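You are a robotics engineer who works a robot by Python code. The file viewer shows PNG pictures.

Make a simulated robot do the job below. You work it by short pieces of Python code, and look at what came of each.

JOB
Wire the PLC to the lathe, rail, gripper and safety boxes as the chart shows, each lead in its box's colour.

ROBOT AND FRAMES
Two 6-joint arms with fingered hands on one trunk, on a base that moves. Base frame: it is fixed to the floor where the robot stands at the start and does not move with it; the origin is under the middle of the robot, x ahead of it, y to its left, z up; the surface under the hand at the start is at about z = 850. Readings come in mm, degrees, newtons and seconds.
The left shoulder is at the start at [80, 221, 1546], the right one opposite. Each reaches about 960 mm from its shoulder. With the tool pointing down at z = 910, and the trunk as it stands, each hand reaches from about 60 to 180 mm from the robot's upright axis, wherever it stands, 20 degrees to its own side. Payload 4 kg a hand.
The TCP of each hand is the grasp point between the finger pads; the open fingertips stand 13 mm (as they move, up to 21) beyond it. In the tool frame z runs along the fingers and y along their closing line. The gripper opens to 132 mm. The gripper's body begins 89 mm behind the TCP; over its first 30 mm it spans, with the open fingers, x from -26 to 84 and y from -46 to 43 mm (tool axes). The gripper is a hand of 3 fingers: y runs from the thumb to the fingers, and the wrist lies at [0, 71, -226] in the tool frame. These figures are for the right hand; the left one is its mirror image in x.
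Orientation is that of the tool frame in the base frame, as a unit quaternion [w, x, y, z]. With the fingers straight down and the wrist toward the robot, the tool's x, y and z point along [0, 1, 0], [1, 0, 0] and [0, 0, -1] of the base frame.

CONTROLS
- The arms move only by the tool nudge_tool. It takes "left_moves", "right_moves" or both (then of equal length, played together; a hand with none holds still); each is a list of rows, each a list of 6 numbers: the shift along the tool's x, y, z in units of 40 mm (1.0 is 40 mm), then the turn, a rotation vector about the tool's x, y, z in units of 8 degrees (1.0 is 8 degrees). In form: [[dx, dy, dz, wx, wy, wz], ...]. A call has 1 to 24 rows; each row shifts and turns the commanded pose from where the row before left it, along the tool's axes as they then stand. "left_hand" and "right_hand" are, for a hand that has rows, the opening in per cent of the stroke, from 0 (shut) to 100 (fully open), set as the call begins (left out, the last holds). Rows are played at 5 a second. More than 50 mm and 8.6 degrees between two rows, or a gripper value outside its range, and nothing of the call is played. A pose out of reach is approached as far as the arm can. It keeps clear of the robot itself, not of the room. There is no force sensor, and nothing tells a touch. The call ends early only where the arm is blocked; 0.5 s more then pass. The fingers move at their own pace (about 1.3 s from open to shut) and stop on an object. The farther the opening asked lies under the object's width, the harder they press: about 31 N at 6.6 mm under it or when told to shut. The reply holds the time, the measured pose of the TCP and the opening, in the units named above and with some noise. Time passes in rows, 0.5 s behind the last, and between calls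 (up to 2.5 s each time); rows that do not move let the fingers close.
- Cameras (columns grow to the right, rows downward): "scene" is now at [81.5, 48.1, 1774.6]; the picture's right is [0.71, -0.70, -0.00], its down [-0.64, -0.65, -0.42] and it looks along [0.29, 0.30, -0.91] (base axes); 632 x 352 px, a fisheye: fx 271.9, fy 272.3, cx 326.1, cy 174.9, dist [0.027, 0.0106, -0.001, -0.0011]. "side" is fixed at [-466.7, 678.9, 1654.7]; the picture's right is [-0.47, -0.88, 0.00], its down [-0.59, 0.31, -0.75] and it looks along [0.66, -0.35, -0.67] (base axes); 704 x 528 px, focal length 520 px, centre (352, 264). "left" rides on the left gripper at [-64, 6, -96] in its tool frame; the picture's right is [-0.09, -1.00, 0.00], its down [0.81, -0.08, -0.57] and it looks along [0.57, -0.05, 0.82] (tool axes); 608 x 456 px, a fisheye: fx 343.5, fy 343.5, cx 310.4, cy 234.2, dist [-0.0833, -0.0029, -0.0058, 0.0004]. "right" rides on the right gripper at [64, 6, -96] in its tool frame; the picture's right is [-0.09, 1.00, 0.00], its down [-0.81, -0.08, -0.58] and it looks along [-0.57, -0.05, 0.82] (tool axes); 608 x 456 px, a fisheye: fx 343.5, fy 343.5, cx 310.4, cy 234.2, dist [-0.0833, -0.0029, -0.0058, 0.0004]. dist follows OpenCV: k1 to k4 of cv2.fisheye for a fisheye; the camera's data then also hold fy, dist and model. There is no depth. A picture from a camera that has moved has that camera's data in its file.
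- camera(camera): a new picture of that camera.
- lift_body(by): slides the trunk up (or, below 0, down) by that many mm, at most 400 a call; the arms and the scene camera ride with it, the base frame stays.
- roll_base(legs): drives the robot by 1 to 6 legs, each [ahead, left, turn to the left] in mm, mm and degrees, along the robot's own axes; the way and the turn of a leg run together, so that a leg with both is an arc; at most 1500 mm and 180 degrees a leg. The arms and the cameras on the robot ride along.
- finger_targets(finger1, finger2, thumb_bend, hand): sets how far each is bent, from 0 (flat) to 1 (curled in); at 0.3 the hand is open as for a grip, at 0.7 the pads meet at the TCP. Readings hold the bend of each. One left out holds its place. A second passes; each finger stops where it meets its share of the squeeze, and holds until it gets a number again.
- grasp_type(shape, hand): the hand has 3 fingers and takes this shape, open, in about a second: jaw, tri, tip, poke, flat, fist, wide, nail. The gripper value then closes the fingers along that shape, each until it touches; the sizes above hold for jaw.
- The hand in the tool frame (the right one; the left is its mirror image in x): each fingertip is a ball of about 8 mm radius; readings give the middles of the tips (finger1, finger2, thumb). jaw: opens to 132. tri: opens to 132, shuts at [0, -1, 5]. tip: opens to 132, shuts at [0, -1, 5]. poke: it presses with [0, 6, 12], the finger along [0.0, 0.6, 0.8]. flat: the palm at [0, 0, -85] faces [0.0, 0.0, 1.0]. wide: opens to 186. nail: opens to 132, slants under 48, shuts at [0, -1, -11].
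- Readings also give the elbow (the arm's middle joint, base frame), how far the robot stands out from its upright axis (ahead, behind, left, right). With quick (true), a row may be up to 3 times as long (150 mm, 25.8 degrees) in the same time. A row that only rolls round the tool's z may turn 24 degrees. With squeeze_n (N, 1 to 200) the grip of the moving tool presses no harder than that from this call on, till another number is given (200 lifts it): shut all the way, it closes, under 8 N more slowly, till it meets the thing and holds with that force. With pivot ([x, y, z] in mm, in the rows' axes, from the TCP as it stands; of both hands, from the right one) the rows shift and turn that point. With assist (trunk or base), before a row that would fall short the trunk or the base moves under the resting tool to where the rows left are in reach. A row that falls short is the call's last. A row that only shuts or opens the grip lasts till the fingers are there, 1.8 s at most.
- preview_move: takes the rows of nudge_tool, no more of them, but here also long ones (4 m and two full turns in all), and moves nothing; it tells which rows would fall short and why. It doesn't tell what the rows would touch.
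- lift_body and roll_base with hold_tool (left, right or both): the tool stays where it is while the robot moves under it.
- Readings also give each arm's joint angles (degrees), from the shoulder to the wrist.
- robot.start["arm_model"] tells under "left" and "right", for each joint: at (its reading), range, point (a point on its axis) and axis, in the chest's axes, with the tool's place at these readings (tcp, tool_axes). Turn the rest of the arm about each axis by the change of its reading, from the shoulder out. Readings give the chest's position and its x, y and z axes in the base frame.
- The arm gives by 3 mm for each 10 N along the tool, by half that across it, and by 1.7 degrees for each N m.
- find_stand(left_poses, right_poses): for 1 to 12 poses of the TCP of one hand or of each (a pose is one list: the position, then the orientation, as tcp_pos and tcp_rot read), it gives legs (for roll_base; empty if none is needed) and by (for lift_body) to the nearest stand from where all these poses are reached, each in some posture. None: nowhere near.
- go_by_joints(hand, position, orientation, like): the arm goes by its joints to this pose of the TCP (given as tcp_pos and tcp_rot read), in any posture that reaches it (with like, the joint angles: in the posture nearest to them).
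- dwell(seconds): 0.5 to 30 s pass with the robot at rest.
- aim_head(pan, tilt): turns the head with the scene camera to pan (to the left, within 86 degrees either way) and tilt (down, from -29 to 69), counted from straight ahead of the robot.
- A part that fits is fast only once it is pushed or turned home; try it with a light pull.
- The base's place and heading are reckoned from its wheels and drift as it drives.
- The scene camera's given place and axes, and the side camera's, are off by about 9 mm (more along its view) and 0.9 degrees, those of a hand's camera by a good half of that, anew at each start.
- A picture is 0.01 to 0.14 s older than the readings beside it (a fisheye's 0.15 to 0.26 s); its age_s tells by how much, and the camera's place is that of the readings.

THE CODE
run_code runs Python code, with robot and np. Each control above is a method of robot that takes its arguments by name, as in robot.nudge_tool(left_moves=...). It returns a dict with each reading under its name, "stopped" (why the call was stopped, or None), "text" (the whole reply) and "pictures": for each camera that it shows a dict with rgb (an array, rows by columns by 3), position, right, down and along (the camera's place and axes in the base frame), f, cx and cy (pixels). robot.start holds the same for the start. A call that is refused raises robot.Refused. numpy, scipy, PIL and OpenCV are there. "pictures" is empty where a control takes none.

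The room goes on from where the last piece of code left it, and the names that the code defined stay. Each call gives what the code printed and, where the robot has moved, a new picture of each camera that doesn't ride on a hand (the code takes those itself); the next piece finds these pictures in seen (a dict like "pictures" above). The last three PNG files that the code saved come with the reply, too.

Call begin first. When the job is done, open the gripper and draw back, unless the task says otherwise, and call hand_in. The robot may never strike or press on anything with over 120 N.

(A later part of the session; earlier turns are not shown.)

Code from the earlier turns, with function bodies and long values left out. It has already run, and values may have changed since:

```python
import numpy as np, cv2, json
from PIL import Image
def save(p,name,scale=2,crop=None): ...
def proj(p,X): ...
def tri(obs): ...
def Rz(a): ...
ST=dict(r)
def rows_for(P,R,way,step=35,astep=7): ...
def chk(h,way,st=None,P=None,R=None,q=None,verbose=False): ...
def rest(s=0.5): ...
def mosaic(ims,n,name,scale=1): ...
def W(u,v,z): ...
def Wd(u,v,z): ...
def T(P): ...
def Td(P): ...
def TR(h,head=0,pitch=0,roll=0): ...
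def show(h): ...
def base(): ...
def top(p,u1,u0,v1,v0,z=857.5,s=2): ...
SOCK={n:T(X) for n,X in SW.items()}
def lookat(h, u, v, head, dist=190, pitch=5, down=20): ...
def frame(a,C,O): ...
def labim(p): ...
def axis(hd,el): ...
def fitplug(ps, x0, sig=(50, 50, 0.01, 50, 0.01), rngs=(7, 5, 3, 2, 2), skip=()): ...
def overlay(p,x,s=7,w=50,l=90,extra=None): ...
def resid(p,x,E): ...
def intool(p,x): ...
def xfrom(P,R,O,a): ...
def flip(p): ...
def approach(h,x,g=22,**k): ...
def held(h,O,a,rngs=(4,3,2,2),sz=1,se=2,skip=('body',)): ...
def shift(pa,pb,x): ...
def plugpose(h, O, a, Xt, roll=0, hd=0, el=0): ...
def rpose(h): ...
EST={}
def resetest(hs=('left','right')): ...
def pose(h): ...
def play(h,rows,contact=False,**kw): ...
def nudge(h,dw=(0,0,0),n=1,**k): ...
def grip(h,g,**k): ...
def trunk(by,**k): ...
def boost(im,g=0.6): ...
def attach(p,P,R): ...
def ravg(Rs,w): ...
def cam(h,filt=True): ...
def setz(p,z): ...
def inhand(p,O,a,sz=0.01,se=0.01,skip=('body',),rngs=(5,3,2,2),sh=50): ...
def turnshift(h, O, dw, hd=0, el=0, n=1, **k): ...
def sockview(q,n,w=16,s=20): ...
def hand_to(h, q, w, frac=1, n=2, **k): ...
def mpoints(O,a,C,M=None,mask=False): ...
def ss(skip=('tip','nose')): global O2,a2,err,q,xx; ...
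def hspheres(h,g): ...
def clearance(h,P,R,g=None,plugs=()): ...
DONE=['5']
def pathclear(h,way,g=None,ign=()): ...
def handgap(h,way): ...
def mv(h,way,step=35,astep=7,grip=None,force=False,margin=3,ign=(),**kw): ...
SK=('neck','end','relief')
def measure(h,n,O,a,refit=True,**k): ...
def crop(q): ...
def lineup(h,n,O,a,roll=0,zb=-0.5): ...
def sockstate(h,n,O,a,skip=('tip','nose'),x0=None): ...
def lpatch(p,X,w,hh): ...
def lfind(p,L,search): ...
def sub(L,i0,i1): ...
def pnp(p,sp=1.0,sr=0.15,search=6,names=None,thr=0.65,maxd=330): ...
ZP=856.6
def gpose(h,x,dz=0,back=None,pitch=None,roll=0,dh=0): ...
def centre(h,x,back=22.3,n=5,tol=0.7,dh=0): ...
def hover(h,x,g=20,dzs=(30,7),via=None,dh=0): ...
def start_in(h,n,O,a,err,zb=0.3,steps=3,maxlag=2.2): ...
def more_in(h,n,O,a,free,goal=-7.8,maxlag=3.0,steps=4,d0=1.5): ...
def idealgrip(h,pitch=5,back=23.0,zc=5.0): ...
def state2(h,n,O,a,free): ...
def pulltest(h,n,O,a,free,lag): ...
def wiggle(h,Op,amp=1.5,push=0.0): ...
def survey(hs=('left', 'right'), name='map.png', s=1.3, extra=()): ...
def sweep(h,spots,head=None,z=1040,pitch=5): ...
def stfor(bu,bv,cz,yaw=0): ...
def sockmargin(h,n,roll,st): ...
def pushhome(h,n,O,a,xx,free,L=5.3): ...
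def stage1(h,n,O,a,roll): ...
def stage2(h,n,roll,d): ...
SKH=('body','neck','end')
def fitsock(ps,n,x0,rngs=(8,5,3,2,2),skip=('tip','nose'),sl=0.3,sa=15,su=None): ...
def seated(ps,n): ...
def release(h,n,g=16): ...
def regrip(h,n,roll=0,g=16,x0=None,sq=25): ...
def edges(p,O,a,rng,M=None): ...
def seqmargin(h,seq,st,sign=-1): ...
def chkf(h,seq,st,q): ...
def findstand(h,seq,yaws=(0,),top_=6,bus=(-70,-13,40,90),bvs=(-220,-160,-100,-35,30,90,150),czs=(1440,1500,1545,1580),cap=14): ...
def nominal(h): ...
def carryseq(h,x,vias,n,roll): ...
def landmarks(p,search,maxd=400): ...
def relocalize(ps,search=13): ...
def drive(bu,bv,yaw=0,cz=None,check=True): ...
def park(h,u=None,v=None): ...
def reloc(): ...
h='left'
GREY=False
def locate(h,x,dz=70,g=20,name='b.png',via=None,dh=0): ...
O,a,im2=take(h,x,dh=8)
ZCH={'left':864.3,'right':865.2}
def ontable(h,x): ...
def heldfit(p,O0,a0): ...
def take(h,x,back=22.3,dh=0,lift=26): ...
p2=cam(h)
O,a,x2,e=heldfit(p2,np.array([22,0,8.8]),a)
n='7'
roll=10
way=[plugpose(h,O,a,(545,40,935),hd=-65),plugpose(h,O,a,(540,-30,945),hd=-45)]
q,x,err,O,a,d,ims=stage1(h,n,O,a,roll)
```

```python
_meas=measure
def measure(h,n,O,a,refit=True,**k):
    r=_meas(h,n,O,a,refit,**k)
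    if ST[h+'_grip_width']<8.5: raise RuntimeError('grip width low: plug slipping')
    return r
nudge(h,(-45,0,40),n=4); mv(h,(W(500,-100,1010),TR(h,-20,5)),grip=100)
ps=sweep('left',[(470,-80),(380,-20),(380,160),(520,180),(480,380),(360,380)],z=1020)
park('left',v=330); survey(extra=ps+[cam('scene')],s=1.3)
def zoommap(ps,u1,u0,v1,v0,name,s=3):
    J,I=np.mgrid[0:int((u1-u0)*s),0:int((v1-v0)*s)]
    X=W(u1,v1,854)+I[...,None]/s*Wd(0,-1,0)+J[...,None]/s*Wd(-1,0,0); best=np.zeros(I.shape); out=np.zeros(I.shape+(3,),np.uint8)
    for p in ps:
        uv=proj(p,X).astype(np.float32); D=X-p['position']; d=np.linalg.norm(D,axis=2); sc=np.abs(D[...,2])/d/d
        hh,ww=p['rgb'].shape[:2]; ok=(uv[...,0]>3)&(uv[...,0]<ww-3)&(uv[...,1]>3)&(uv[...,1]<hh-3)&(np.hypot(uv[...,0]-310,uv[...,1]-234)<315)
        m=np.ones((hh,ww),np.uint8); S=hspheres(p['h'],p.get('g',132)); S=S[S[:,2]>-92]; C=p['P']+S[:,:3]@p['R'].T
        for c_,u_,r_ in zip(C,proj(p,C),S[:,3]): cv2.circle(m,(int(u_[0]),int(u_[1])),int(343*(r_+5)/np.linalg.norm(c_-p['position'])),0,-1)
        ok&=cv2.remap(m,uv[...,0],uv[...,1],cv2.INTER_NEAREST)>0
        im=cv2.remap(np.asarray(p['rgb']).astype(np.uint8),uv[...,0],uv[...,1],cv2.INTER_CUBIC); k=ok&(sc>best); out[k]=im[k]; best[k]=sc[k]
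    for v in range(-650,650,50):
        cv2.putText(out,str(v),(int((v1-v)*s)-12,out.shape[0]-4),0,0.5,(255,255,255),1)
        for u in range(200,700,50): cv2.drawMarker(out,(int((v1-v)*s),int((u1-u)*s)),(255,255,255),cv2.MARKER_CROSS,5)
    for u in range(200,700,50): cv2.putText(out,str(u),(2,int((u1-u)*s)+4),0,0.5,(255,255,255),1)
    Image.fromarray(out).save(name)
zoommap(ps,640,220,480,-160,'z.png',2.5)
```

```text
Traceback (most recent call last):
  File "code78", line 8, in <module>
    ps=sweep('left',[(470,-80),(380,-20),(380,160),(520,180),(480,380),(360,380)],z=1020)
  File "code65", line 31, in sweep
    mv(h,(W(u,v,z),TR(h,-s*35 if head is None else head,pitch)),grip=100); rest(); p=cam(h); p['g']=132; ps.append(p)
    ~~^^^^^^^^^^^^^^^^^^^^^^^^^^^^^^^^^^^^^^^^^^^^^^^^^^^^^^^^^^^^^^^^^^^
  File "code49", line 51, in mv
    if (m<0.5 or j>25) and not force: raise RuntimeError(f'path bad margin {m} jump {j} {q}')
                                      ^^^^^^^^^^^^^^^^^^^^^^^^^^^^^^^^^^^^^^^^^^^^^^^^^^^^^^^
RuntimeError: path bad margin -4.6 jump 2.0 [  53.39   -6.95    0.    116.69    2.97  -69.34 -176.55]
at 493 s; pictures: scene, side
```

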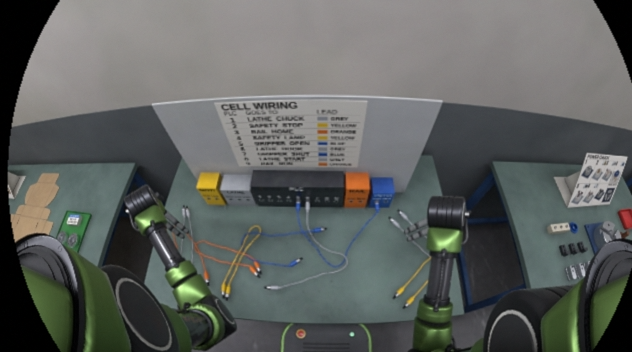

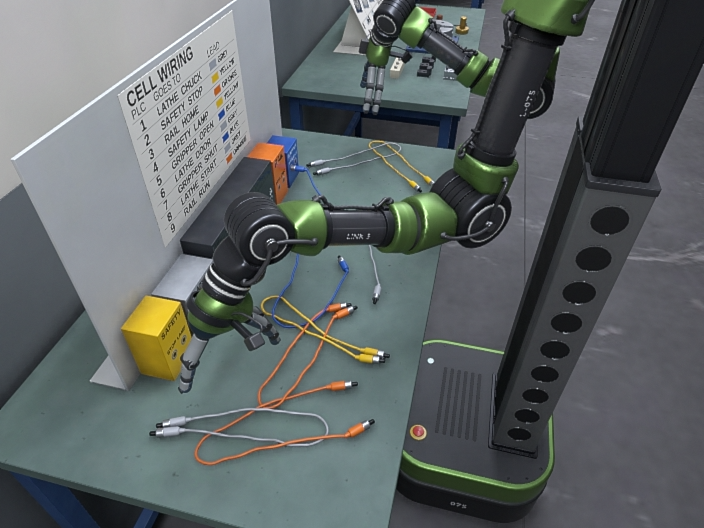

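```python
def sweep(h,spots,z=1020,pitch=5):
    ps=[]; s=1 if h=='left' else -1
    for u,v in spots:
        b=base(); sh=np.array([b[0],b[1]])+Rz(np.radians(b[2]))[:2,:2]@np.array([75,s*221]); az=np.degrees(np.arctan2(v-sh[1],u-sh[0]))
        for dh in(45,30,60,15,0):
            try: mv(h,(W(u,v,z),TR(h,az-s*dh,pitch)),grip=100); break
            except RuntimeError as e:
                if 'stopped' in str(e): raise
        else: print('skip',u,v); continue
        rest(); p=cam(h); p['g']=132; ps.append(p)
    return ps
def zoommap(ps,u1,u0,v1,v0,name,s=3):
    J,I=np.mgrid[0:int((u1-u0)*s),0:int((v1-v0)*s)]
    X=W(u1,v1,854)+I[...,None]/s*Wd(0,-1,0)+J[...,None]/s*Wd(-1,0,0); best=np.zeros(I.shape); out=np.zeros(I.shape+(3,),np.uint8)
    for p in ps:
        uv=proj(p,X).astype(np.float32); D=X-p['position']; d=np.linalg.norm(D,axis=2); sc=np.abs(D[...,2])/d/d
        hh,ww=p['rgb'].shape[:2]; ok=(uv[...,0]>3)&(uv[...,0]<ww-3)&(uv[...,1]>3)&(uv[...,1]<hh-3)&(np.hypot(uv[...,0]-310,uv[...,1]-234)<315)
        m=np.ones((hh,ww),np.uint8); S=hspheres(p['h'],p.get('g',132)); S=S[S[:,2]>-92]; C=p['P']+S[:,:3]@p['R'].T
        for c_,u_,r_ in zip(C,proj(p,C),S[:,3]): cv2.circle(m,(int(u_[0]),int(u_[1])),int(343*(r_+5)/np.linalg.norm(c_-p['position'])),0,-1)
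        ok&=cv2.remap(m,uv[...,0],uv[...,1],cv2.INTER_NEAREST)>0
        im=cv2.remap(np.asarray(p['rgb']).astype(np.uint8),uv[...,0],uv[...,1],cv2.INTER_CUBIC); k=ok&(sc>best); out[k]=im[k]; best[k]=sc[k]
    for v in range(-650,650,50):
        cv2.putText(out,str(v),(int((v1-v)*s)-12,out.shape[0]-4),0,0.5,(255,255,255),1)
        for u in range(200,700,50): cv2.drawMarker(out,(int((v1-v)*s),int((u1-u)*s)),(255,255,255),cv2.MARKER_CROSS,5)
    for u in range(200,700,50): cv2.putText(out,str(u),(2,int((u1-u)*s)+4),0,0.5,(255,255,255),1)
    Image.fromarray(out).save(name)
ps=sweep('left',[(520,380),(380,340),(330,180),(370,-20),(500,-60),(500,170)])
zoommap(ps,640,220,480,-160,'z.png',2.5)
```

```text
far off [13.91 46.62  0.6 ]
far off [-26.3 246.7   0.6]
far off [-155.79  288.37    1.8 ]
at 504 s; pictures: scene, side, z.png
```

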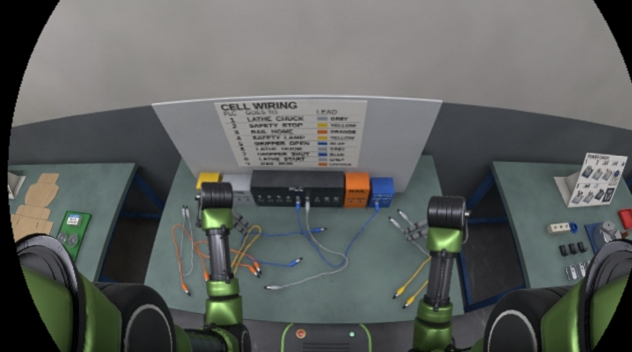

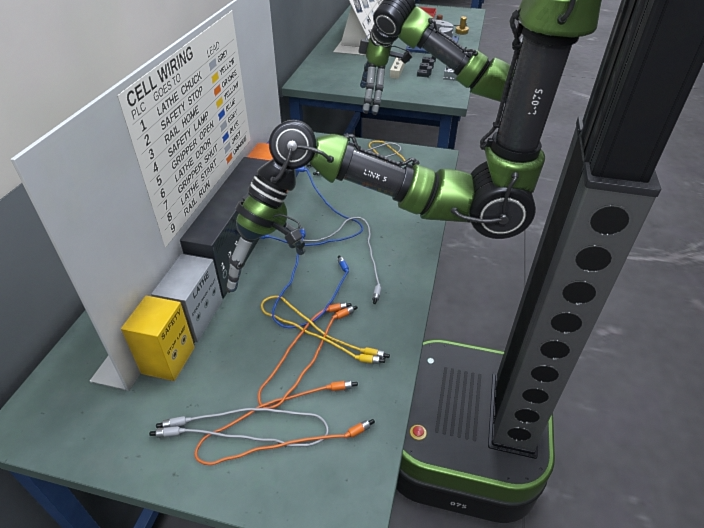

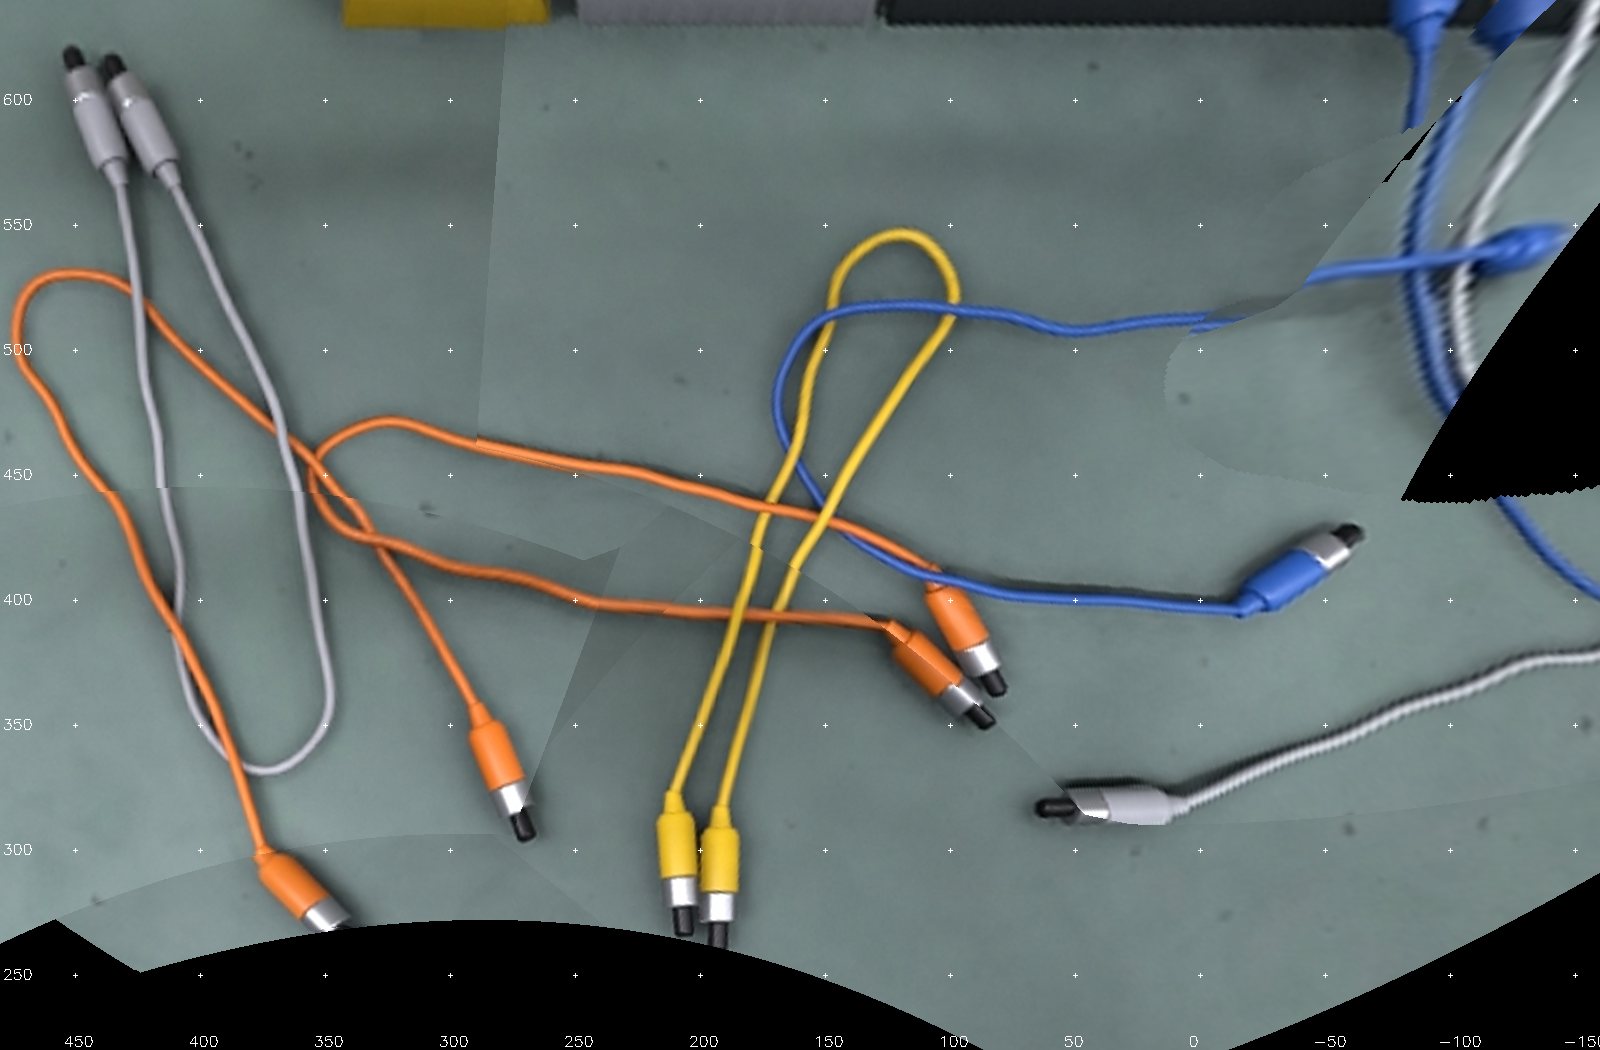

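```python
def pv(h,rows):
    t=robot.preview_move(**{h+'_moves':rows[:24]})['text']; return ('fall short' in t),t
def mv(h,way,step=35,astep=7,grip=None,force=False,margin=3,ign=(),**kw):
    if isinstance(way,tuple): way=[way]
    m,j,q=chk(h,way)
    if (m<0.5 or j>25) and not force: raise RuntimeError(f'path bad margin {m} jump {j} {q}')
    g=max(ST[h+'_grip_width'],(grip or 0)*1.32); c=pathclear(h,way,g,ign); hg=handgap(h,way)
    if min(c['box'],c['plug'])<margin or c['board']<8 or c['table']<-2 or hg<25: raise RuntimeError(f'clearance {c} hands {hg}')
    rows=rows_for(*pose(h),way,step,astep)
    if len(rows)>3:
        r2=rows if len(rows)<=24 else rows_for(*pose(h),way,100,20)
        bad,t=pv(h,r2)
        if bad: raise RuntimeError('preview: '+t.split('\n')[0])
    for i in range(0,len(rows),24):
        r=play(h,rows[i:i+24],**({h+'_hand':grip} if grip is not None and i==0 else {}),**kw)
        if np.linalg.norm(EST[h]['last'])>5 and not kw.get('contact'): print(r['text'][:600]); raise RuntimeError('stopped short')
    return r
for u,v,hd in((330,180,-20),(370,-20,-60),(500,-60,-62)):
    rows=rows_for(*pose(h),[(W(u,v,1020),TR(h,hd,5))]); print(u,v,chk(h,[(W(u,v,1020),TR(h,hd,5))]),pv(h,rows)[1][:300])
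mv('right',(W(490,-200,960),TR('right',50,5))); rest(); pr1=pnp(cam('right'))[0]
mv('right',(W(500,-110,970),TR('right',10,5))); rest(); pr2=pnp(cam('right'))[0]
mosaic([flip(pr1),flip(pr2)],2,'a.png',1.4)
```

```text
330 180 (12.8, 2.2, array([  15.99,  -30.19,    0.  ,  134.17,  -29.82,  -76.29, -124.19])) left hand would fall short: row 5 (row 5: the arm would meet the robot's body; short by 13.0 mm and 1.0 degrees; no clear posture reaches the last pose from here; it does with the base 71.0 mm ahead and 71.0 to the left; it does with the tool turned by [13.0, 7.0, 1.0] degrees about the base axes; w
370 -20 (16.2, 3.3, array([ -29.39,  -24.53,    0.  ,  130.81,  -31.94,  -80.92, -120.86])) every row is in reach
left fingertips at the last pose, as now bent (base frame): [[238.0, 190.0, 1013.0], [261.0, 185.0, 1016.0], [280.0, 333.0, 1016.0]]
500 -60 (30.8, 2.1, array([ -24.36,   -3.45,    0.  ,  113.03,  -28.55,  -80.41, -128.41])) every row is in reach
left fingertips at the last pose, as now bent (base frame): [[352.0, 260.0, 1013.0], [375.0, 255.0, 1016.0], [400.0, 402.0, 1016.0]]
at 509 s; pictures: scene, side, a.png
```

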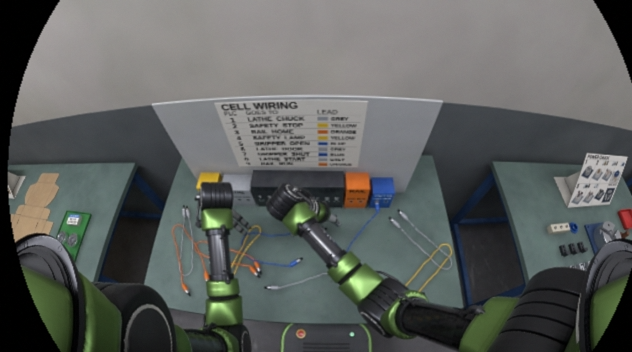

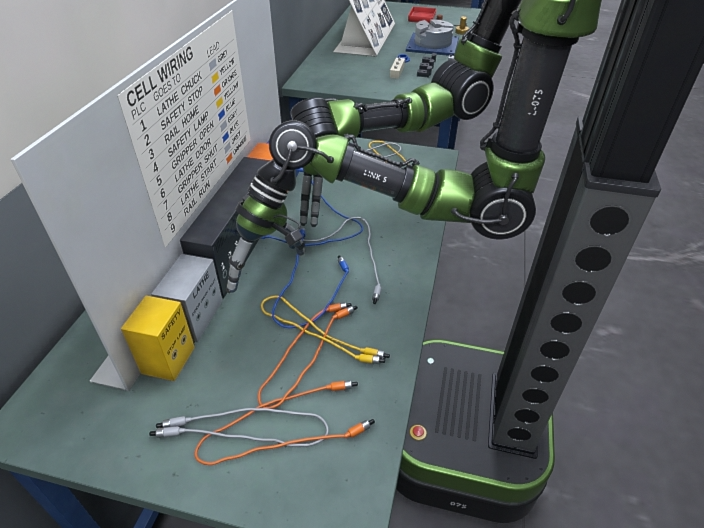

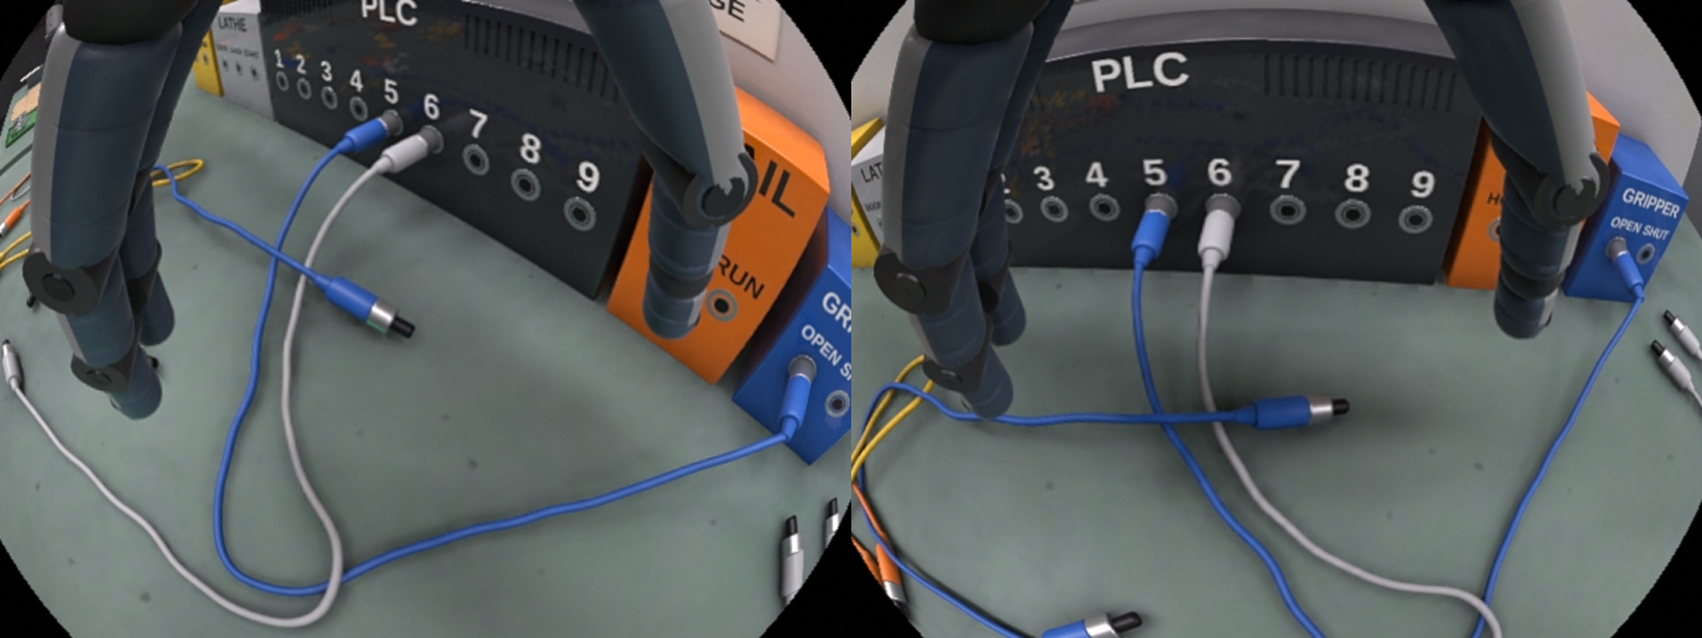

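```python
def fl(u,v,sc=1.4,off=0): return np.array([607-(u-off)/sc,455-v/sc])
A=tri([(pr1,fl(412,331)),(pr2,fl(1348,406,off=851))]); B=tri([(pr1,fl(316,279)),(pr2,fl(1238,414,off=851))]); print(T(A[0]),A[1],T(B[0]),B[1])
def xfromends(tip,end):
    d=tip-end; d=d/np.linalg.norm(d); O_=(tip+end)/2+d*17; return np.r_[O_,np.degrees(np.arctan2(d[1],d[0])),np.degrees(np.arcsin(d[2]))]
x0=xfromends(T(A[0]),T(B[0])); x,e,E=fitplug([pr1,pr2],x0,sig=(9,9,9,9,9),rngs=(6,4,3,2,2),skip=('end',)); print(x0,x,e)
mosaic([overlay(pr1,x),overlay(pr2,x)],2,'a.png')
```

```text
[ 543.93 -145.48  853.78] [array([ 0.3, -0.4]), array([-0. ,  0.5])] [525.67 -94.87 870.94] [array([-0.7,  1. ]), array([ 0. , -1.5])]
[ 540.3  -135.41  857.2   -70.16  -17.69] [ 541.29 -134.11  854.99  -70.99  -16.38] 0.27245513096618507
at 509 s; pictures: a.png
```

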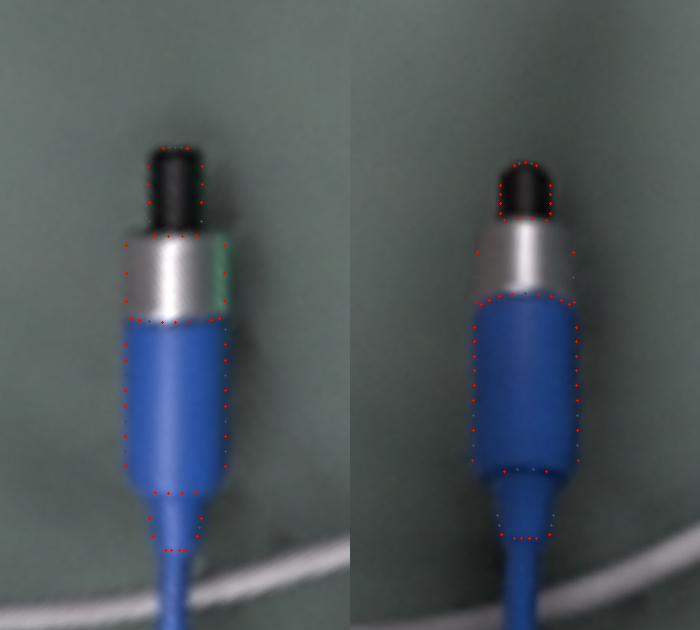

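```python
mv('right',(W(470,-400,1020),TR('right',20,10)))
h='left'; x[2]=856.0
Oi,ai=idealgrip(h,4,22.5,4.8)
for dh in(0,8):
    w=plugpose(h,Oi,ai,x[:3],hd=x[3]+dh,el=x[4]); print(T(w[0]),clearance(h,*w,24,DONE),clearance(h,w[0]-w[1][:,2]*30,w[1],24,DONE),chk(h,[(w[0]+[0,0,90],w[1]),w]))
w=plugpose(h,Oi,ai,x[:3],hd=x[3],el=x[4])
grip(h,18); mv(h,[(w[0]+[0,0,100],w[1]),(w[0]+[0,0,60],w[1])]); rest(); q,o,inf=pnp(cam(h))
x2,e,E=fitplug([q,pr1,pr2],x,sig=(9,9,9,9,9),rngs=(6,4,3,2,2),skip=('end',)); print(x2,e,inf); save(flip(q),'b.png',2)
```

```text
[ 534.22 -114.81  867.03] {'box': np.float64(38.75065577017233), 'board': np.float64(108.55065577017228), 'table': np.float64(1.076466314125355), 'plug': np.float64(17.36339497532419)} {'box': np.float64(36.65667750762043), 'board': np.float64(106.45667750762038), 'table': np.float64(30.379270675202406), 'plug': np.float64(30.781079548918456)} (33.1, 3.5, array([ -33.94,   13.11,    0.  ,   66.79,  -41.76,  -67.35, -119.21]))
[ 531.6  -115.98  867.03] {'box': np.float64(42.93804155791372), 'board': np.float64(112.73804155791368), 'table': np.float64(1.076466314125355), 'plug': np.float64(13.651419063549117)} {'box': np.float64(40.018332111818154), 'board': np.float64(109.81833211181811), 'table': np.float64(30.379270675202406), 'plug': np.float64(28.716240576311776)} (30.0, 3.7, array([ -34.21,   15.01,    0.  ,   64.16,  -42.65,  -72.27, -112.27]))
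[ 541.31 -134.02  855.08  -70.41  -16.84] 0.28231526265122664 {'d': array([-1.61, -1.11, -0.91]), 'r': array([-0.25, -0.09,  0.05]), 'rms': 0.13, 'sd': array([0.15, 0.16, 0.34])}
at 518 s; pictures: scene, side, b.png
```

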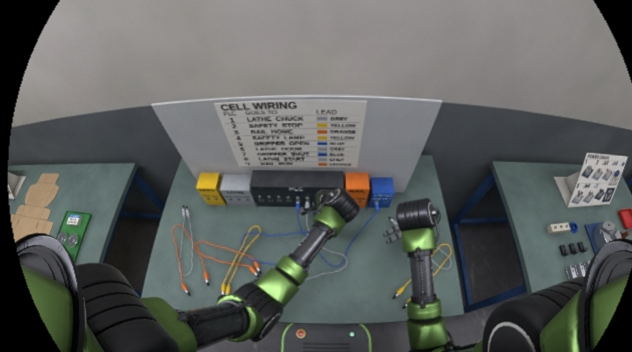

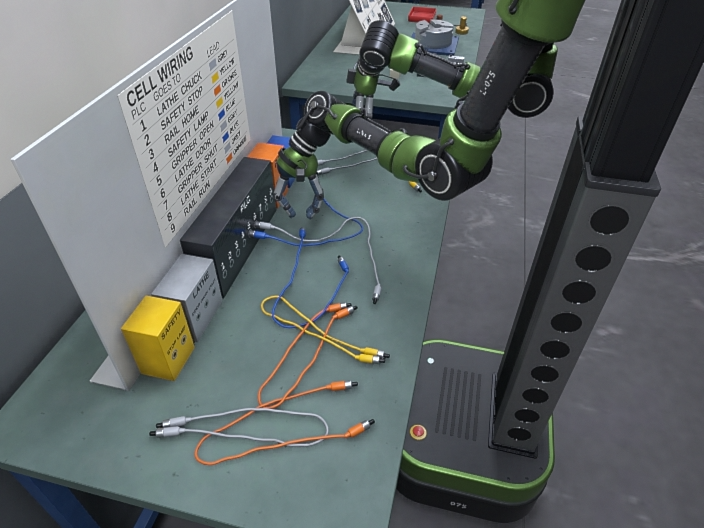

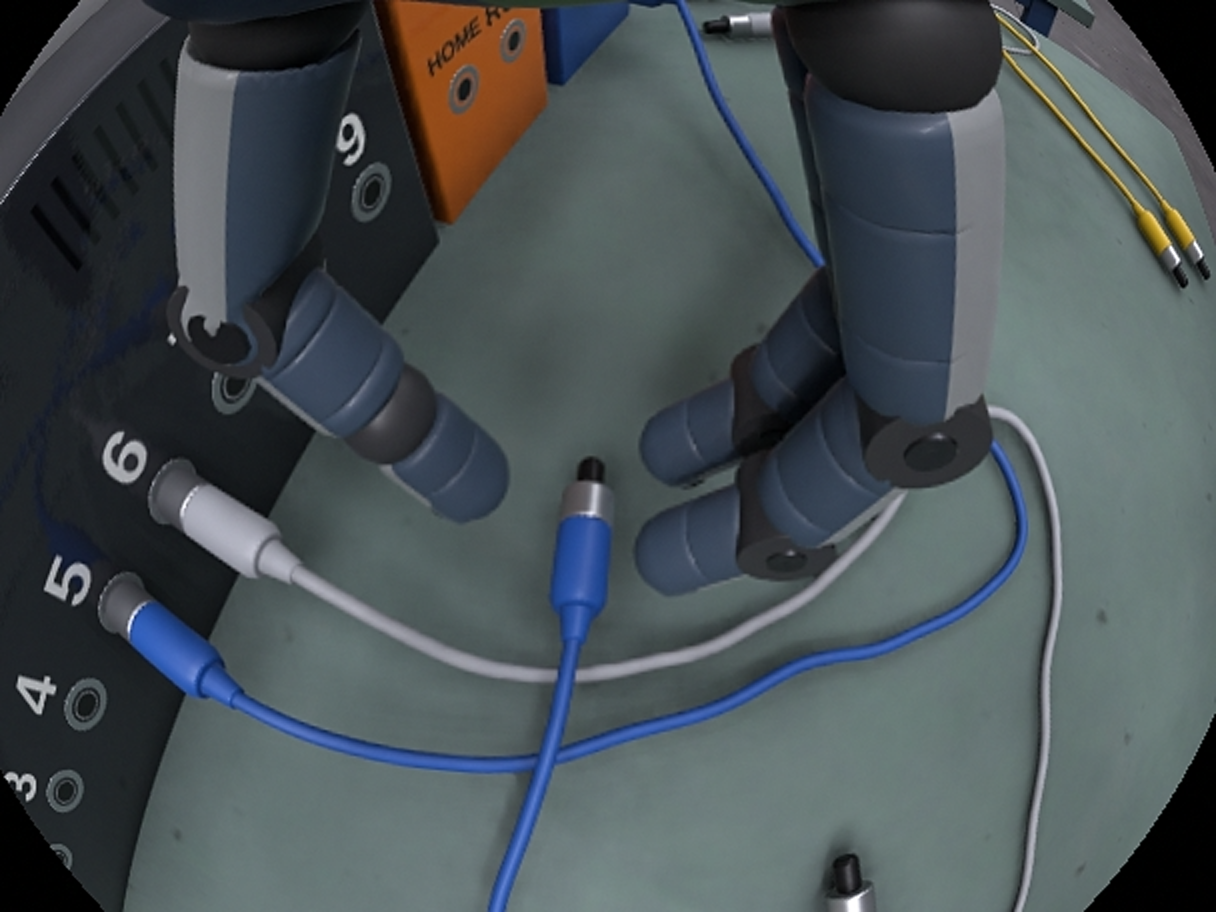

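```python
import time
print(h,x2,GREY); show('left')
p=cam(h); q,o,inf=pnp(p,sp=2); print(inf,list(o))
x,e,E=fitplug([q],x2,sig=(50,50,0.3,50,1.5),rngs=(5,3,2,2),skip=SK); print(x,e)
Oi,ai=idealgrip(h,4,22.5,4.8); w=plugpose(h,Oi,ai,x[:3],hd=x[3],el=x[4])
print(T(w[0]),clearance(h,*w,24,DONE))
ims=[overlay(q,x),boost(flip(q))]
mv(h,(w[0]-w[1][:,2]*22,w[1]),step=12); rest()
p=cam(h); q,o,inf=pnp(p,sp=2); print(inf,list(o))
x,e,E=fitplug([q],x,sig=(50,50,0.3,50,1.5),rngs=(5,3,2,2),skip=SK); print(x,e,intool(q,x))
ims+=[overlay(q,x),boost(flip(q))]
mosaic(ims,4,'a.png',0.8)
```

```text
left [ 541.31 -134.02  855.08  -70.41  -16.84] False
left UVZ [ 534.62 -115.15  927.23] head -71.0 z [-0.07  0.2  -0.98] grip 23.8 q [-34.3, 10.6, 0.0, 80.5, -39.1, -76.3, -126.7]
{'d': array([-1.62, -1.12, -0.96]), 'r': array([-0.24, -0.13,  0.06]), 'rms': 0.12, 'sd': array([0.15, 0.16, 0.33])} ['3', '4', '9', 'HOME', 'RUN', 't4', 't5', 't6', 't9', 'tHOME']
[ 541.37 -133.98  855.17  -70.16  -16.71] 0.1898442813874871
[ 534.04 -114.84  866.33] {'box': np.float64(38.96465868138557), 'board': np.float64(108.76465868138553), 'table': np.float64(0.3092327379188191), 'plug': np.float64(16.9331876765874)}
{'d': array([-1.16, -1.23, -1.18]), 'r': array([ 0.  ,  0.01, -0.01]), 'rms': 0.01, 'sd': array([1.58, 1.17, 1.25])} ['t7']
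[ 541.21 -133.7   855.35  -70.43  -17.17] 0.1927924055496846 (array([21.12, -2.01, 27.44]), array([ 1.  , -0.  ,  0.08]))
at 520 s; pictures: scene, side, a.png
```

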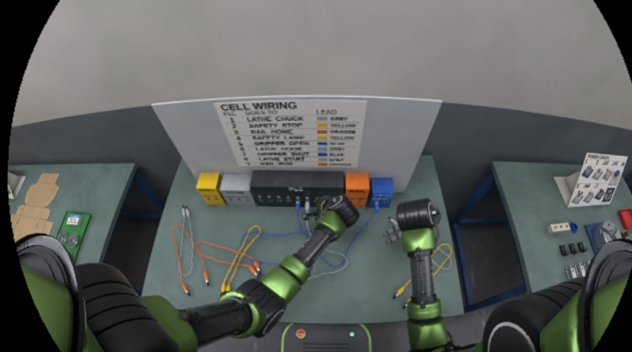

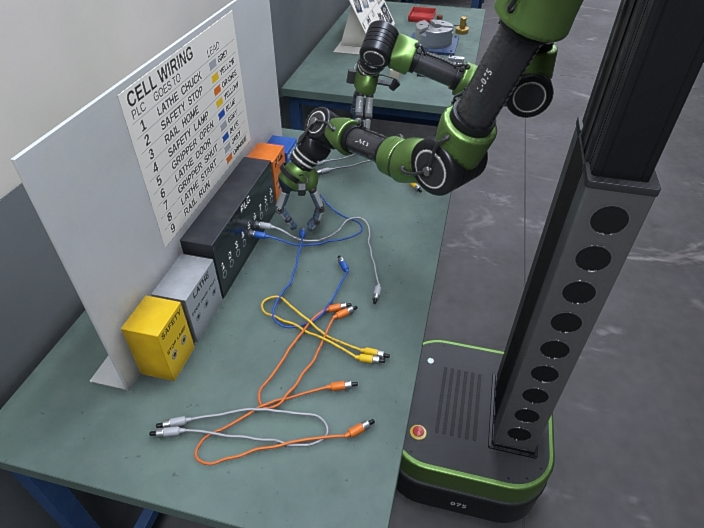

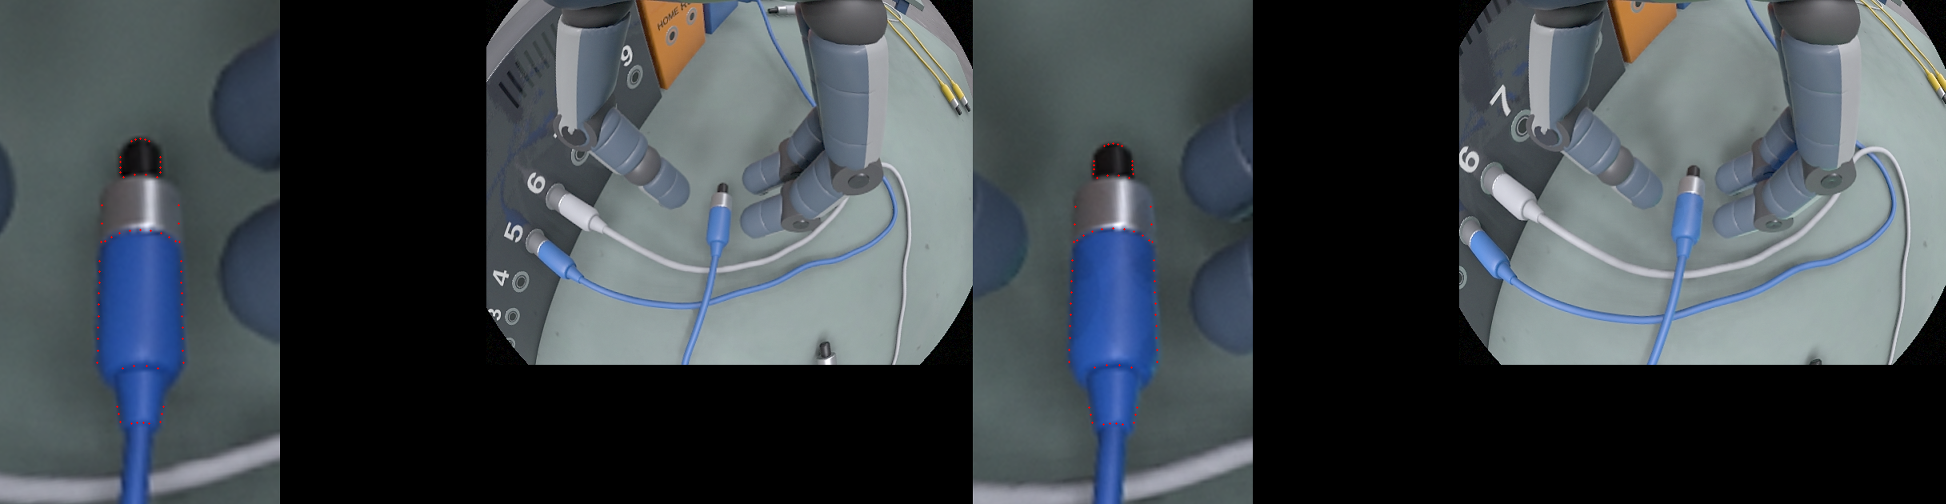

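```python
w=plugpose(h,Oi,ai,x[:3],hd=x[3],el=x[4]); w=(w[0]+np.array([0,0,0.3]),w[1])
hand_to(h,q,w,n=5,contact=True); rest()
p=cam(h); q,o,inf=pnp(p,sp=2); print(inf,list(o))
x1,e,E=fitplug([q],x,sig=(50,50,0.3,50,1.5),rngs=(5,3,2,2),skip=SK); print(x1,e,intool(q,x1),T(q['P']),T(rpose(h)[0]),T(pose(h)[0]))
mosaic([overlay(q,x1),boost(flip(q))],2,'a.png',1)
```

```text
{'d': array([ 0.37, -1.4 , -1.8 ]), 'r': array([-0.03,  0.01, -0.01]), 'rms': 0.07, 'sd': array([0.88, 0.61, 0.65])} ['7', 't7']
[ 541.99 -133.05  856.49  -70.29  -17.78] 0.24453485890177135 (array([21.09, -0.16,  4.73]), array([1.  , 0.  , 0.08])) [ 535.22 -114.84  865.99] [ 534.57 -113.51  867.8 ] [ 535.32 -113.33  868.09]
at 522 s; pictures: scene, side, a.png
```

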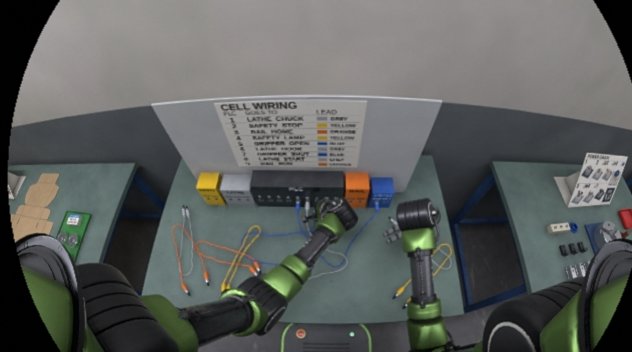

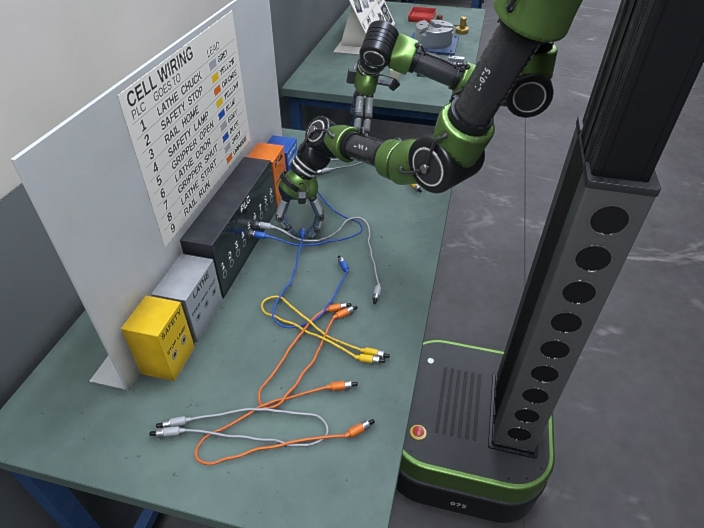

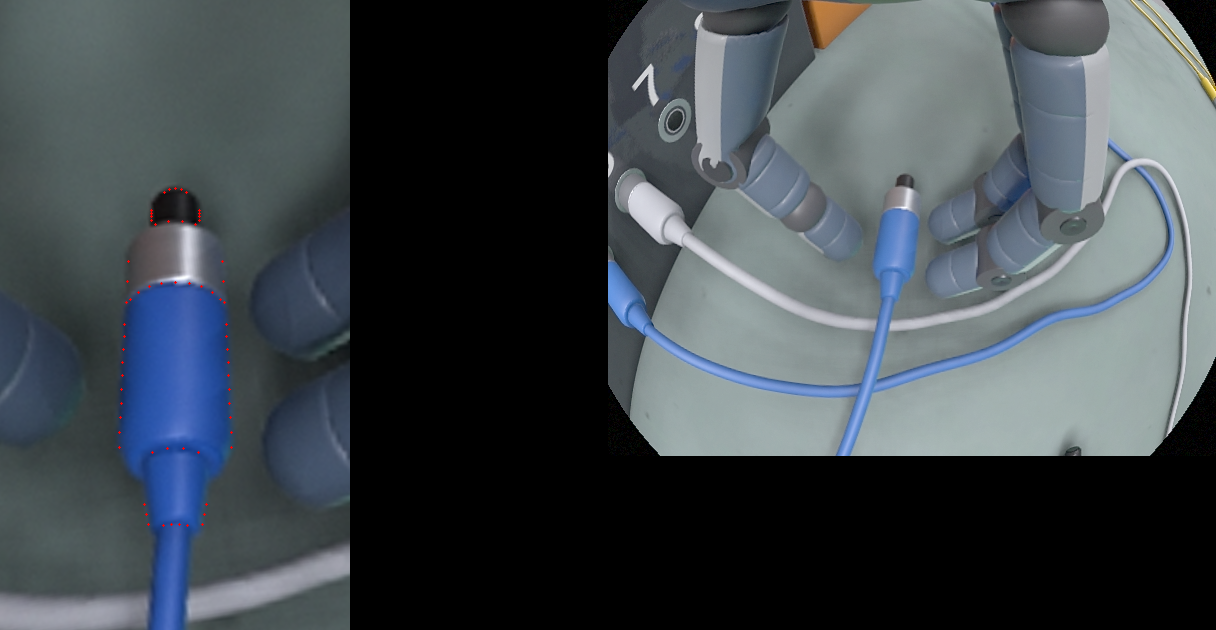

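```python
qA=q; O,a=intool(q,x1)
grip(h,0,squeeze_n=14); rest(); p1=cam(h)
O,a,x1,e=heldfit(p1,np.array([21.3,-1,5.8]),a); print('held',O,a,round(e,2),ST[h+'_grip_width'])
nudge(h,(0,0,22),n=4); rest(); p2=cam(h); O,a,x2,e=inhand(p2,O,a,skip=SKH); print('lifted',O,a,round(e,2),ST[h+'_grip_width'])
for z in (4,5,6,7,8):
    O_,a_,x_,e=inhand(p2,np.array([O[0],O[1],z]),a,skip=('neck','end')); print(z,O_,a_,round(e,3))
mosaic([overlay(p1,x1),overlay(p2,x2),boost(flip(p2))],3,'a.png',1)
```

```text
held [22.34 -0.93  5.55] [1.   0.01 0.08] 0.28 11.4
lifted [22.32 -0.91  5.56] [1.   0.01 0.08] 0.38 11.4
4 [21.15 -0.74  4.28] [1.   0.01 0.08] 0.725
5 [21.93 -0.82  5.1 ] [1.   0.01 0.08] 0.629
6 [22.63 -0.9   5.93] [1.   0.01 0.08] 0.564
7 [23.33 -0.98  6.76] [1.   0.01 0.08] 0.52
8 [24.02 -1.06  7.59] [1.   0.01 0.08] 0.503
at 526 s; pictures: scene, side, a.png
```

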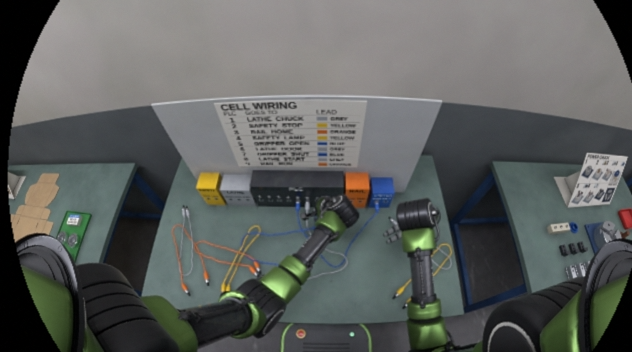

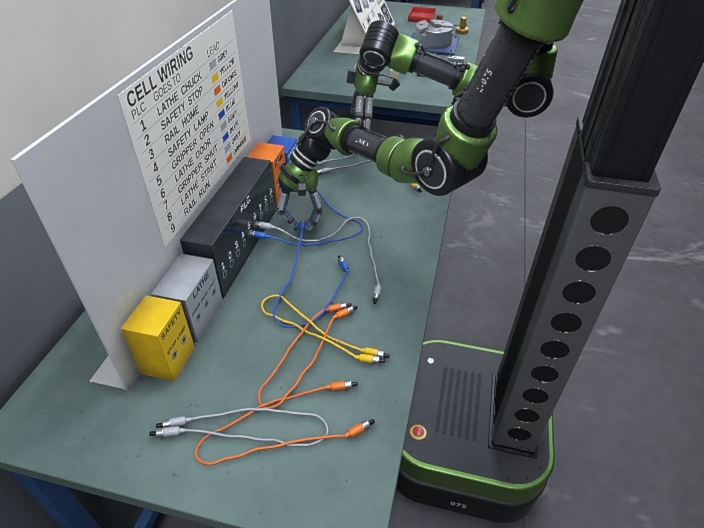

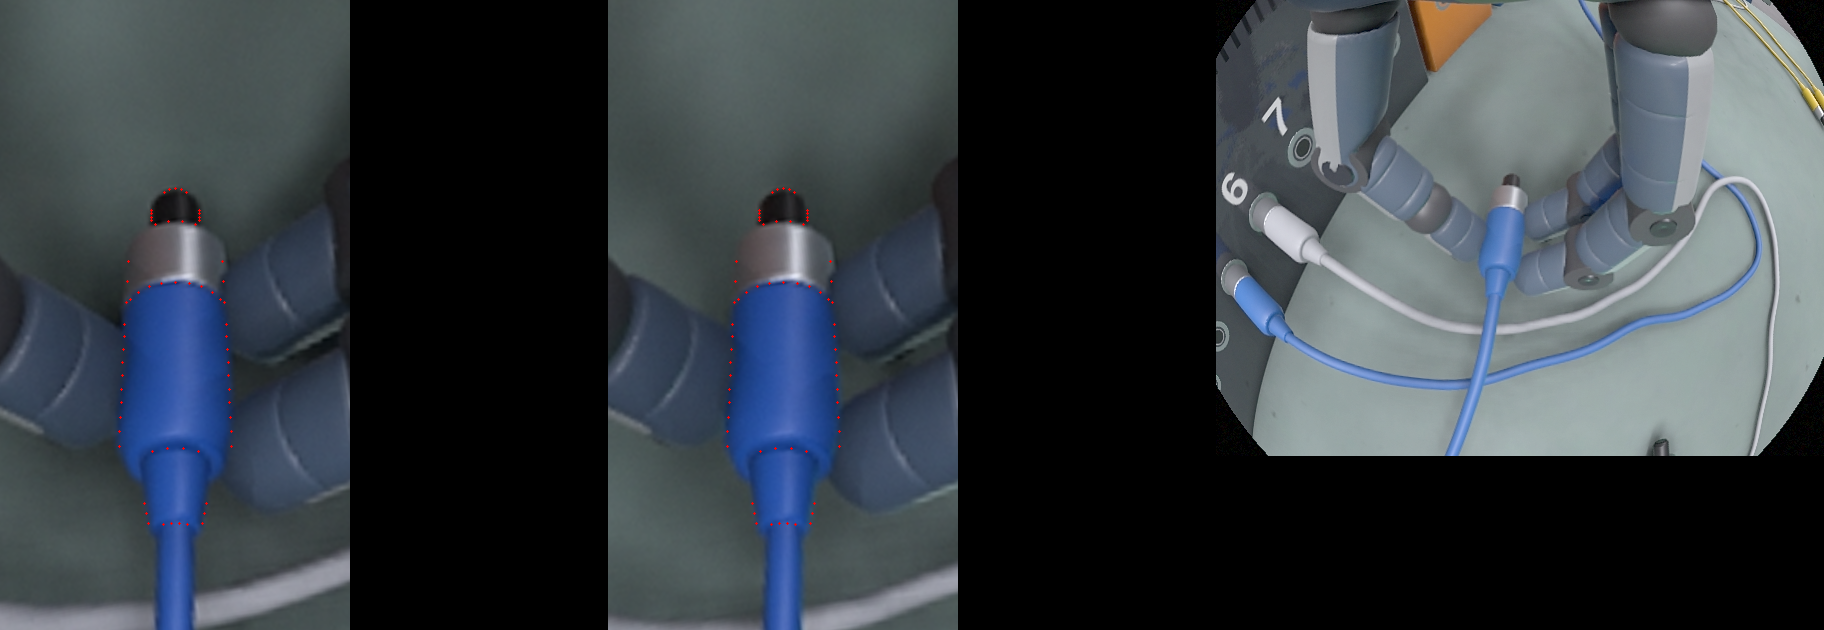

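```python
n='7'; roll=10
grip(h,0,squeeze_n=22); rest(); p2=cam(h); O,a,x2,e=inhand(p2,np.array([22.9,-0.95,6.3]),a,skip=SKH); print(O,a,e,ST[h+'_grip_width'])
way=[plugpose(h,O,a,[530,-170,895],0,hd=-75,el=-5),plugpose(h,O,a,[525,-205,895],0,hd=-75,el=-3)]
mv(h,way,step=12,astep=4); rest(); p2=cam(h); O,a,x2,e=inhand(p2,O,a,skip=SKH); print(O,a,e,ST[h+'_grip_width']); ims=[overlay(p2,x2),boost(flip(p2))]
way=[plugpose(h,O,a,[535,-150,910],5,hd=-40),plugpose(h,O,a,SOCK[n]+[-75,0,15],roll)]
mv(h,way,step=14,astep=5); rest(); p2=cam(h); O,a,x2,e=inhand(p2,O,a,skip=SKH); print(O,a,e,ST[h+'_grip_width']); ims+=[overlay(p2,x2),boost(flip(p2))]
show(h); mosaic(ims,4,'a.png',0.8)
```

```text
[23.23 -1.11  6.22] [1.   0.   0.08] 0.29675632824976095 12.3
[23.21 -1.14  6.22] [1.   0.   0.08] 0.35955370675127407 12.2
[23.15 -1.11  6.21] [1.   0.01 0.07] 0.3306005478108665 12.3
left UVZ [ 534.3  -111.9   919.47] head -0.7 z [ 0.07  0.18 -0.98] grip 12.3 q [-35.7, 19.6, 0.0, 64.6, -44.3, -109.6, -59.0]
at 534 s; pictures: scene, side, a.png
```

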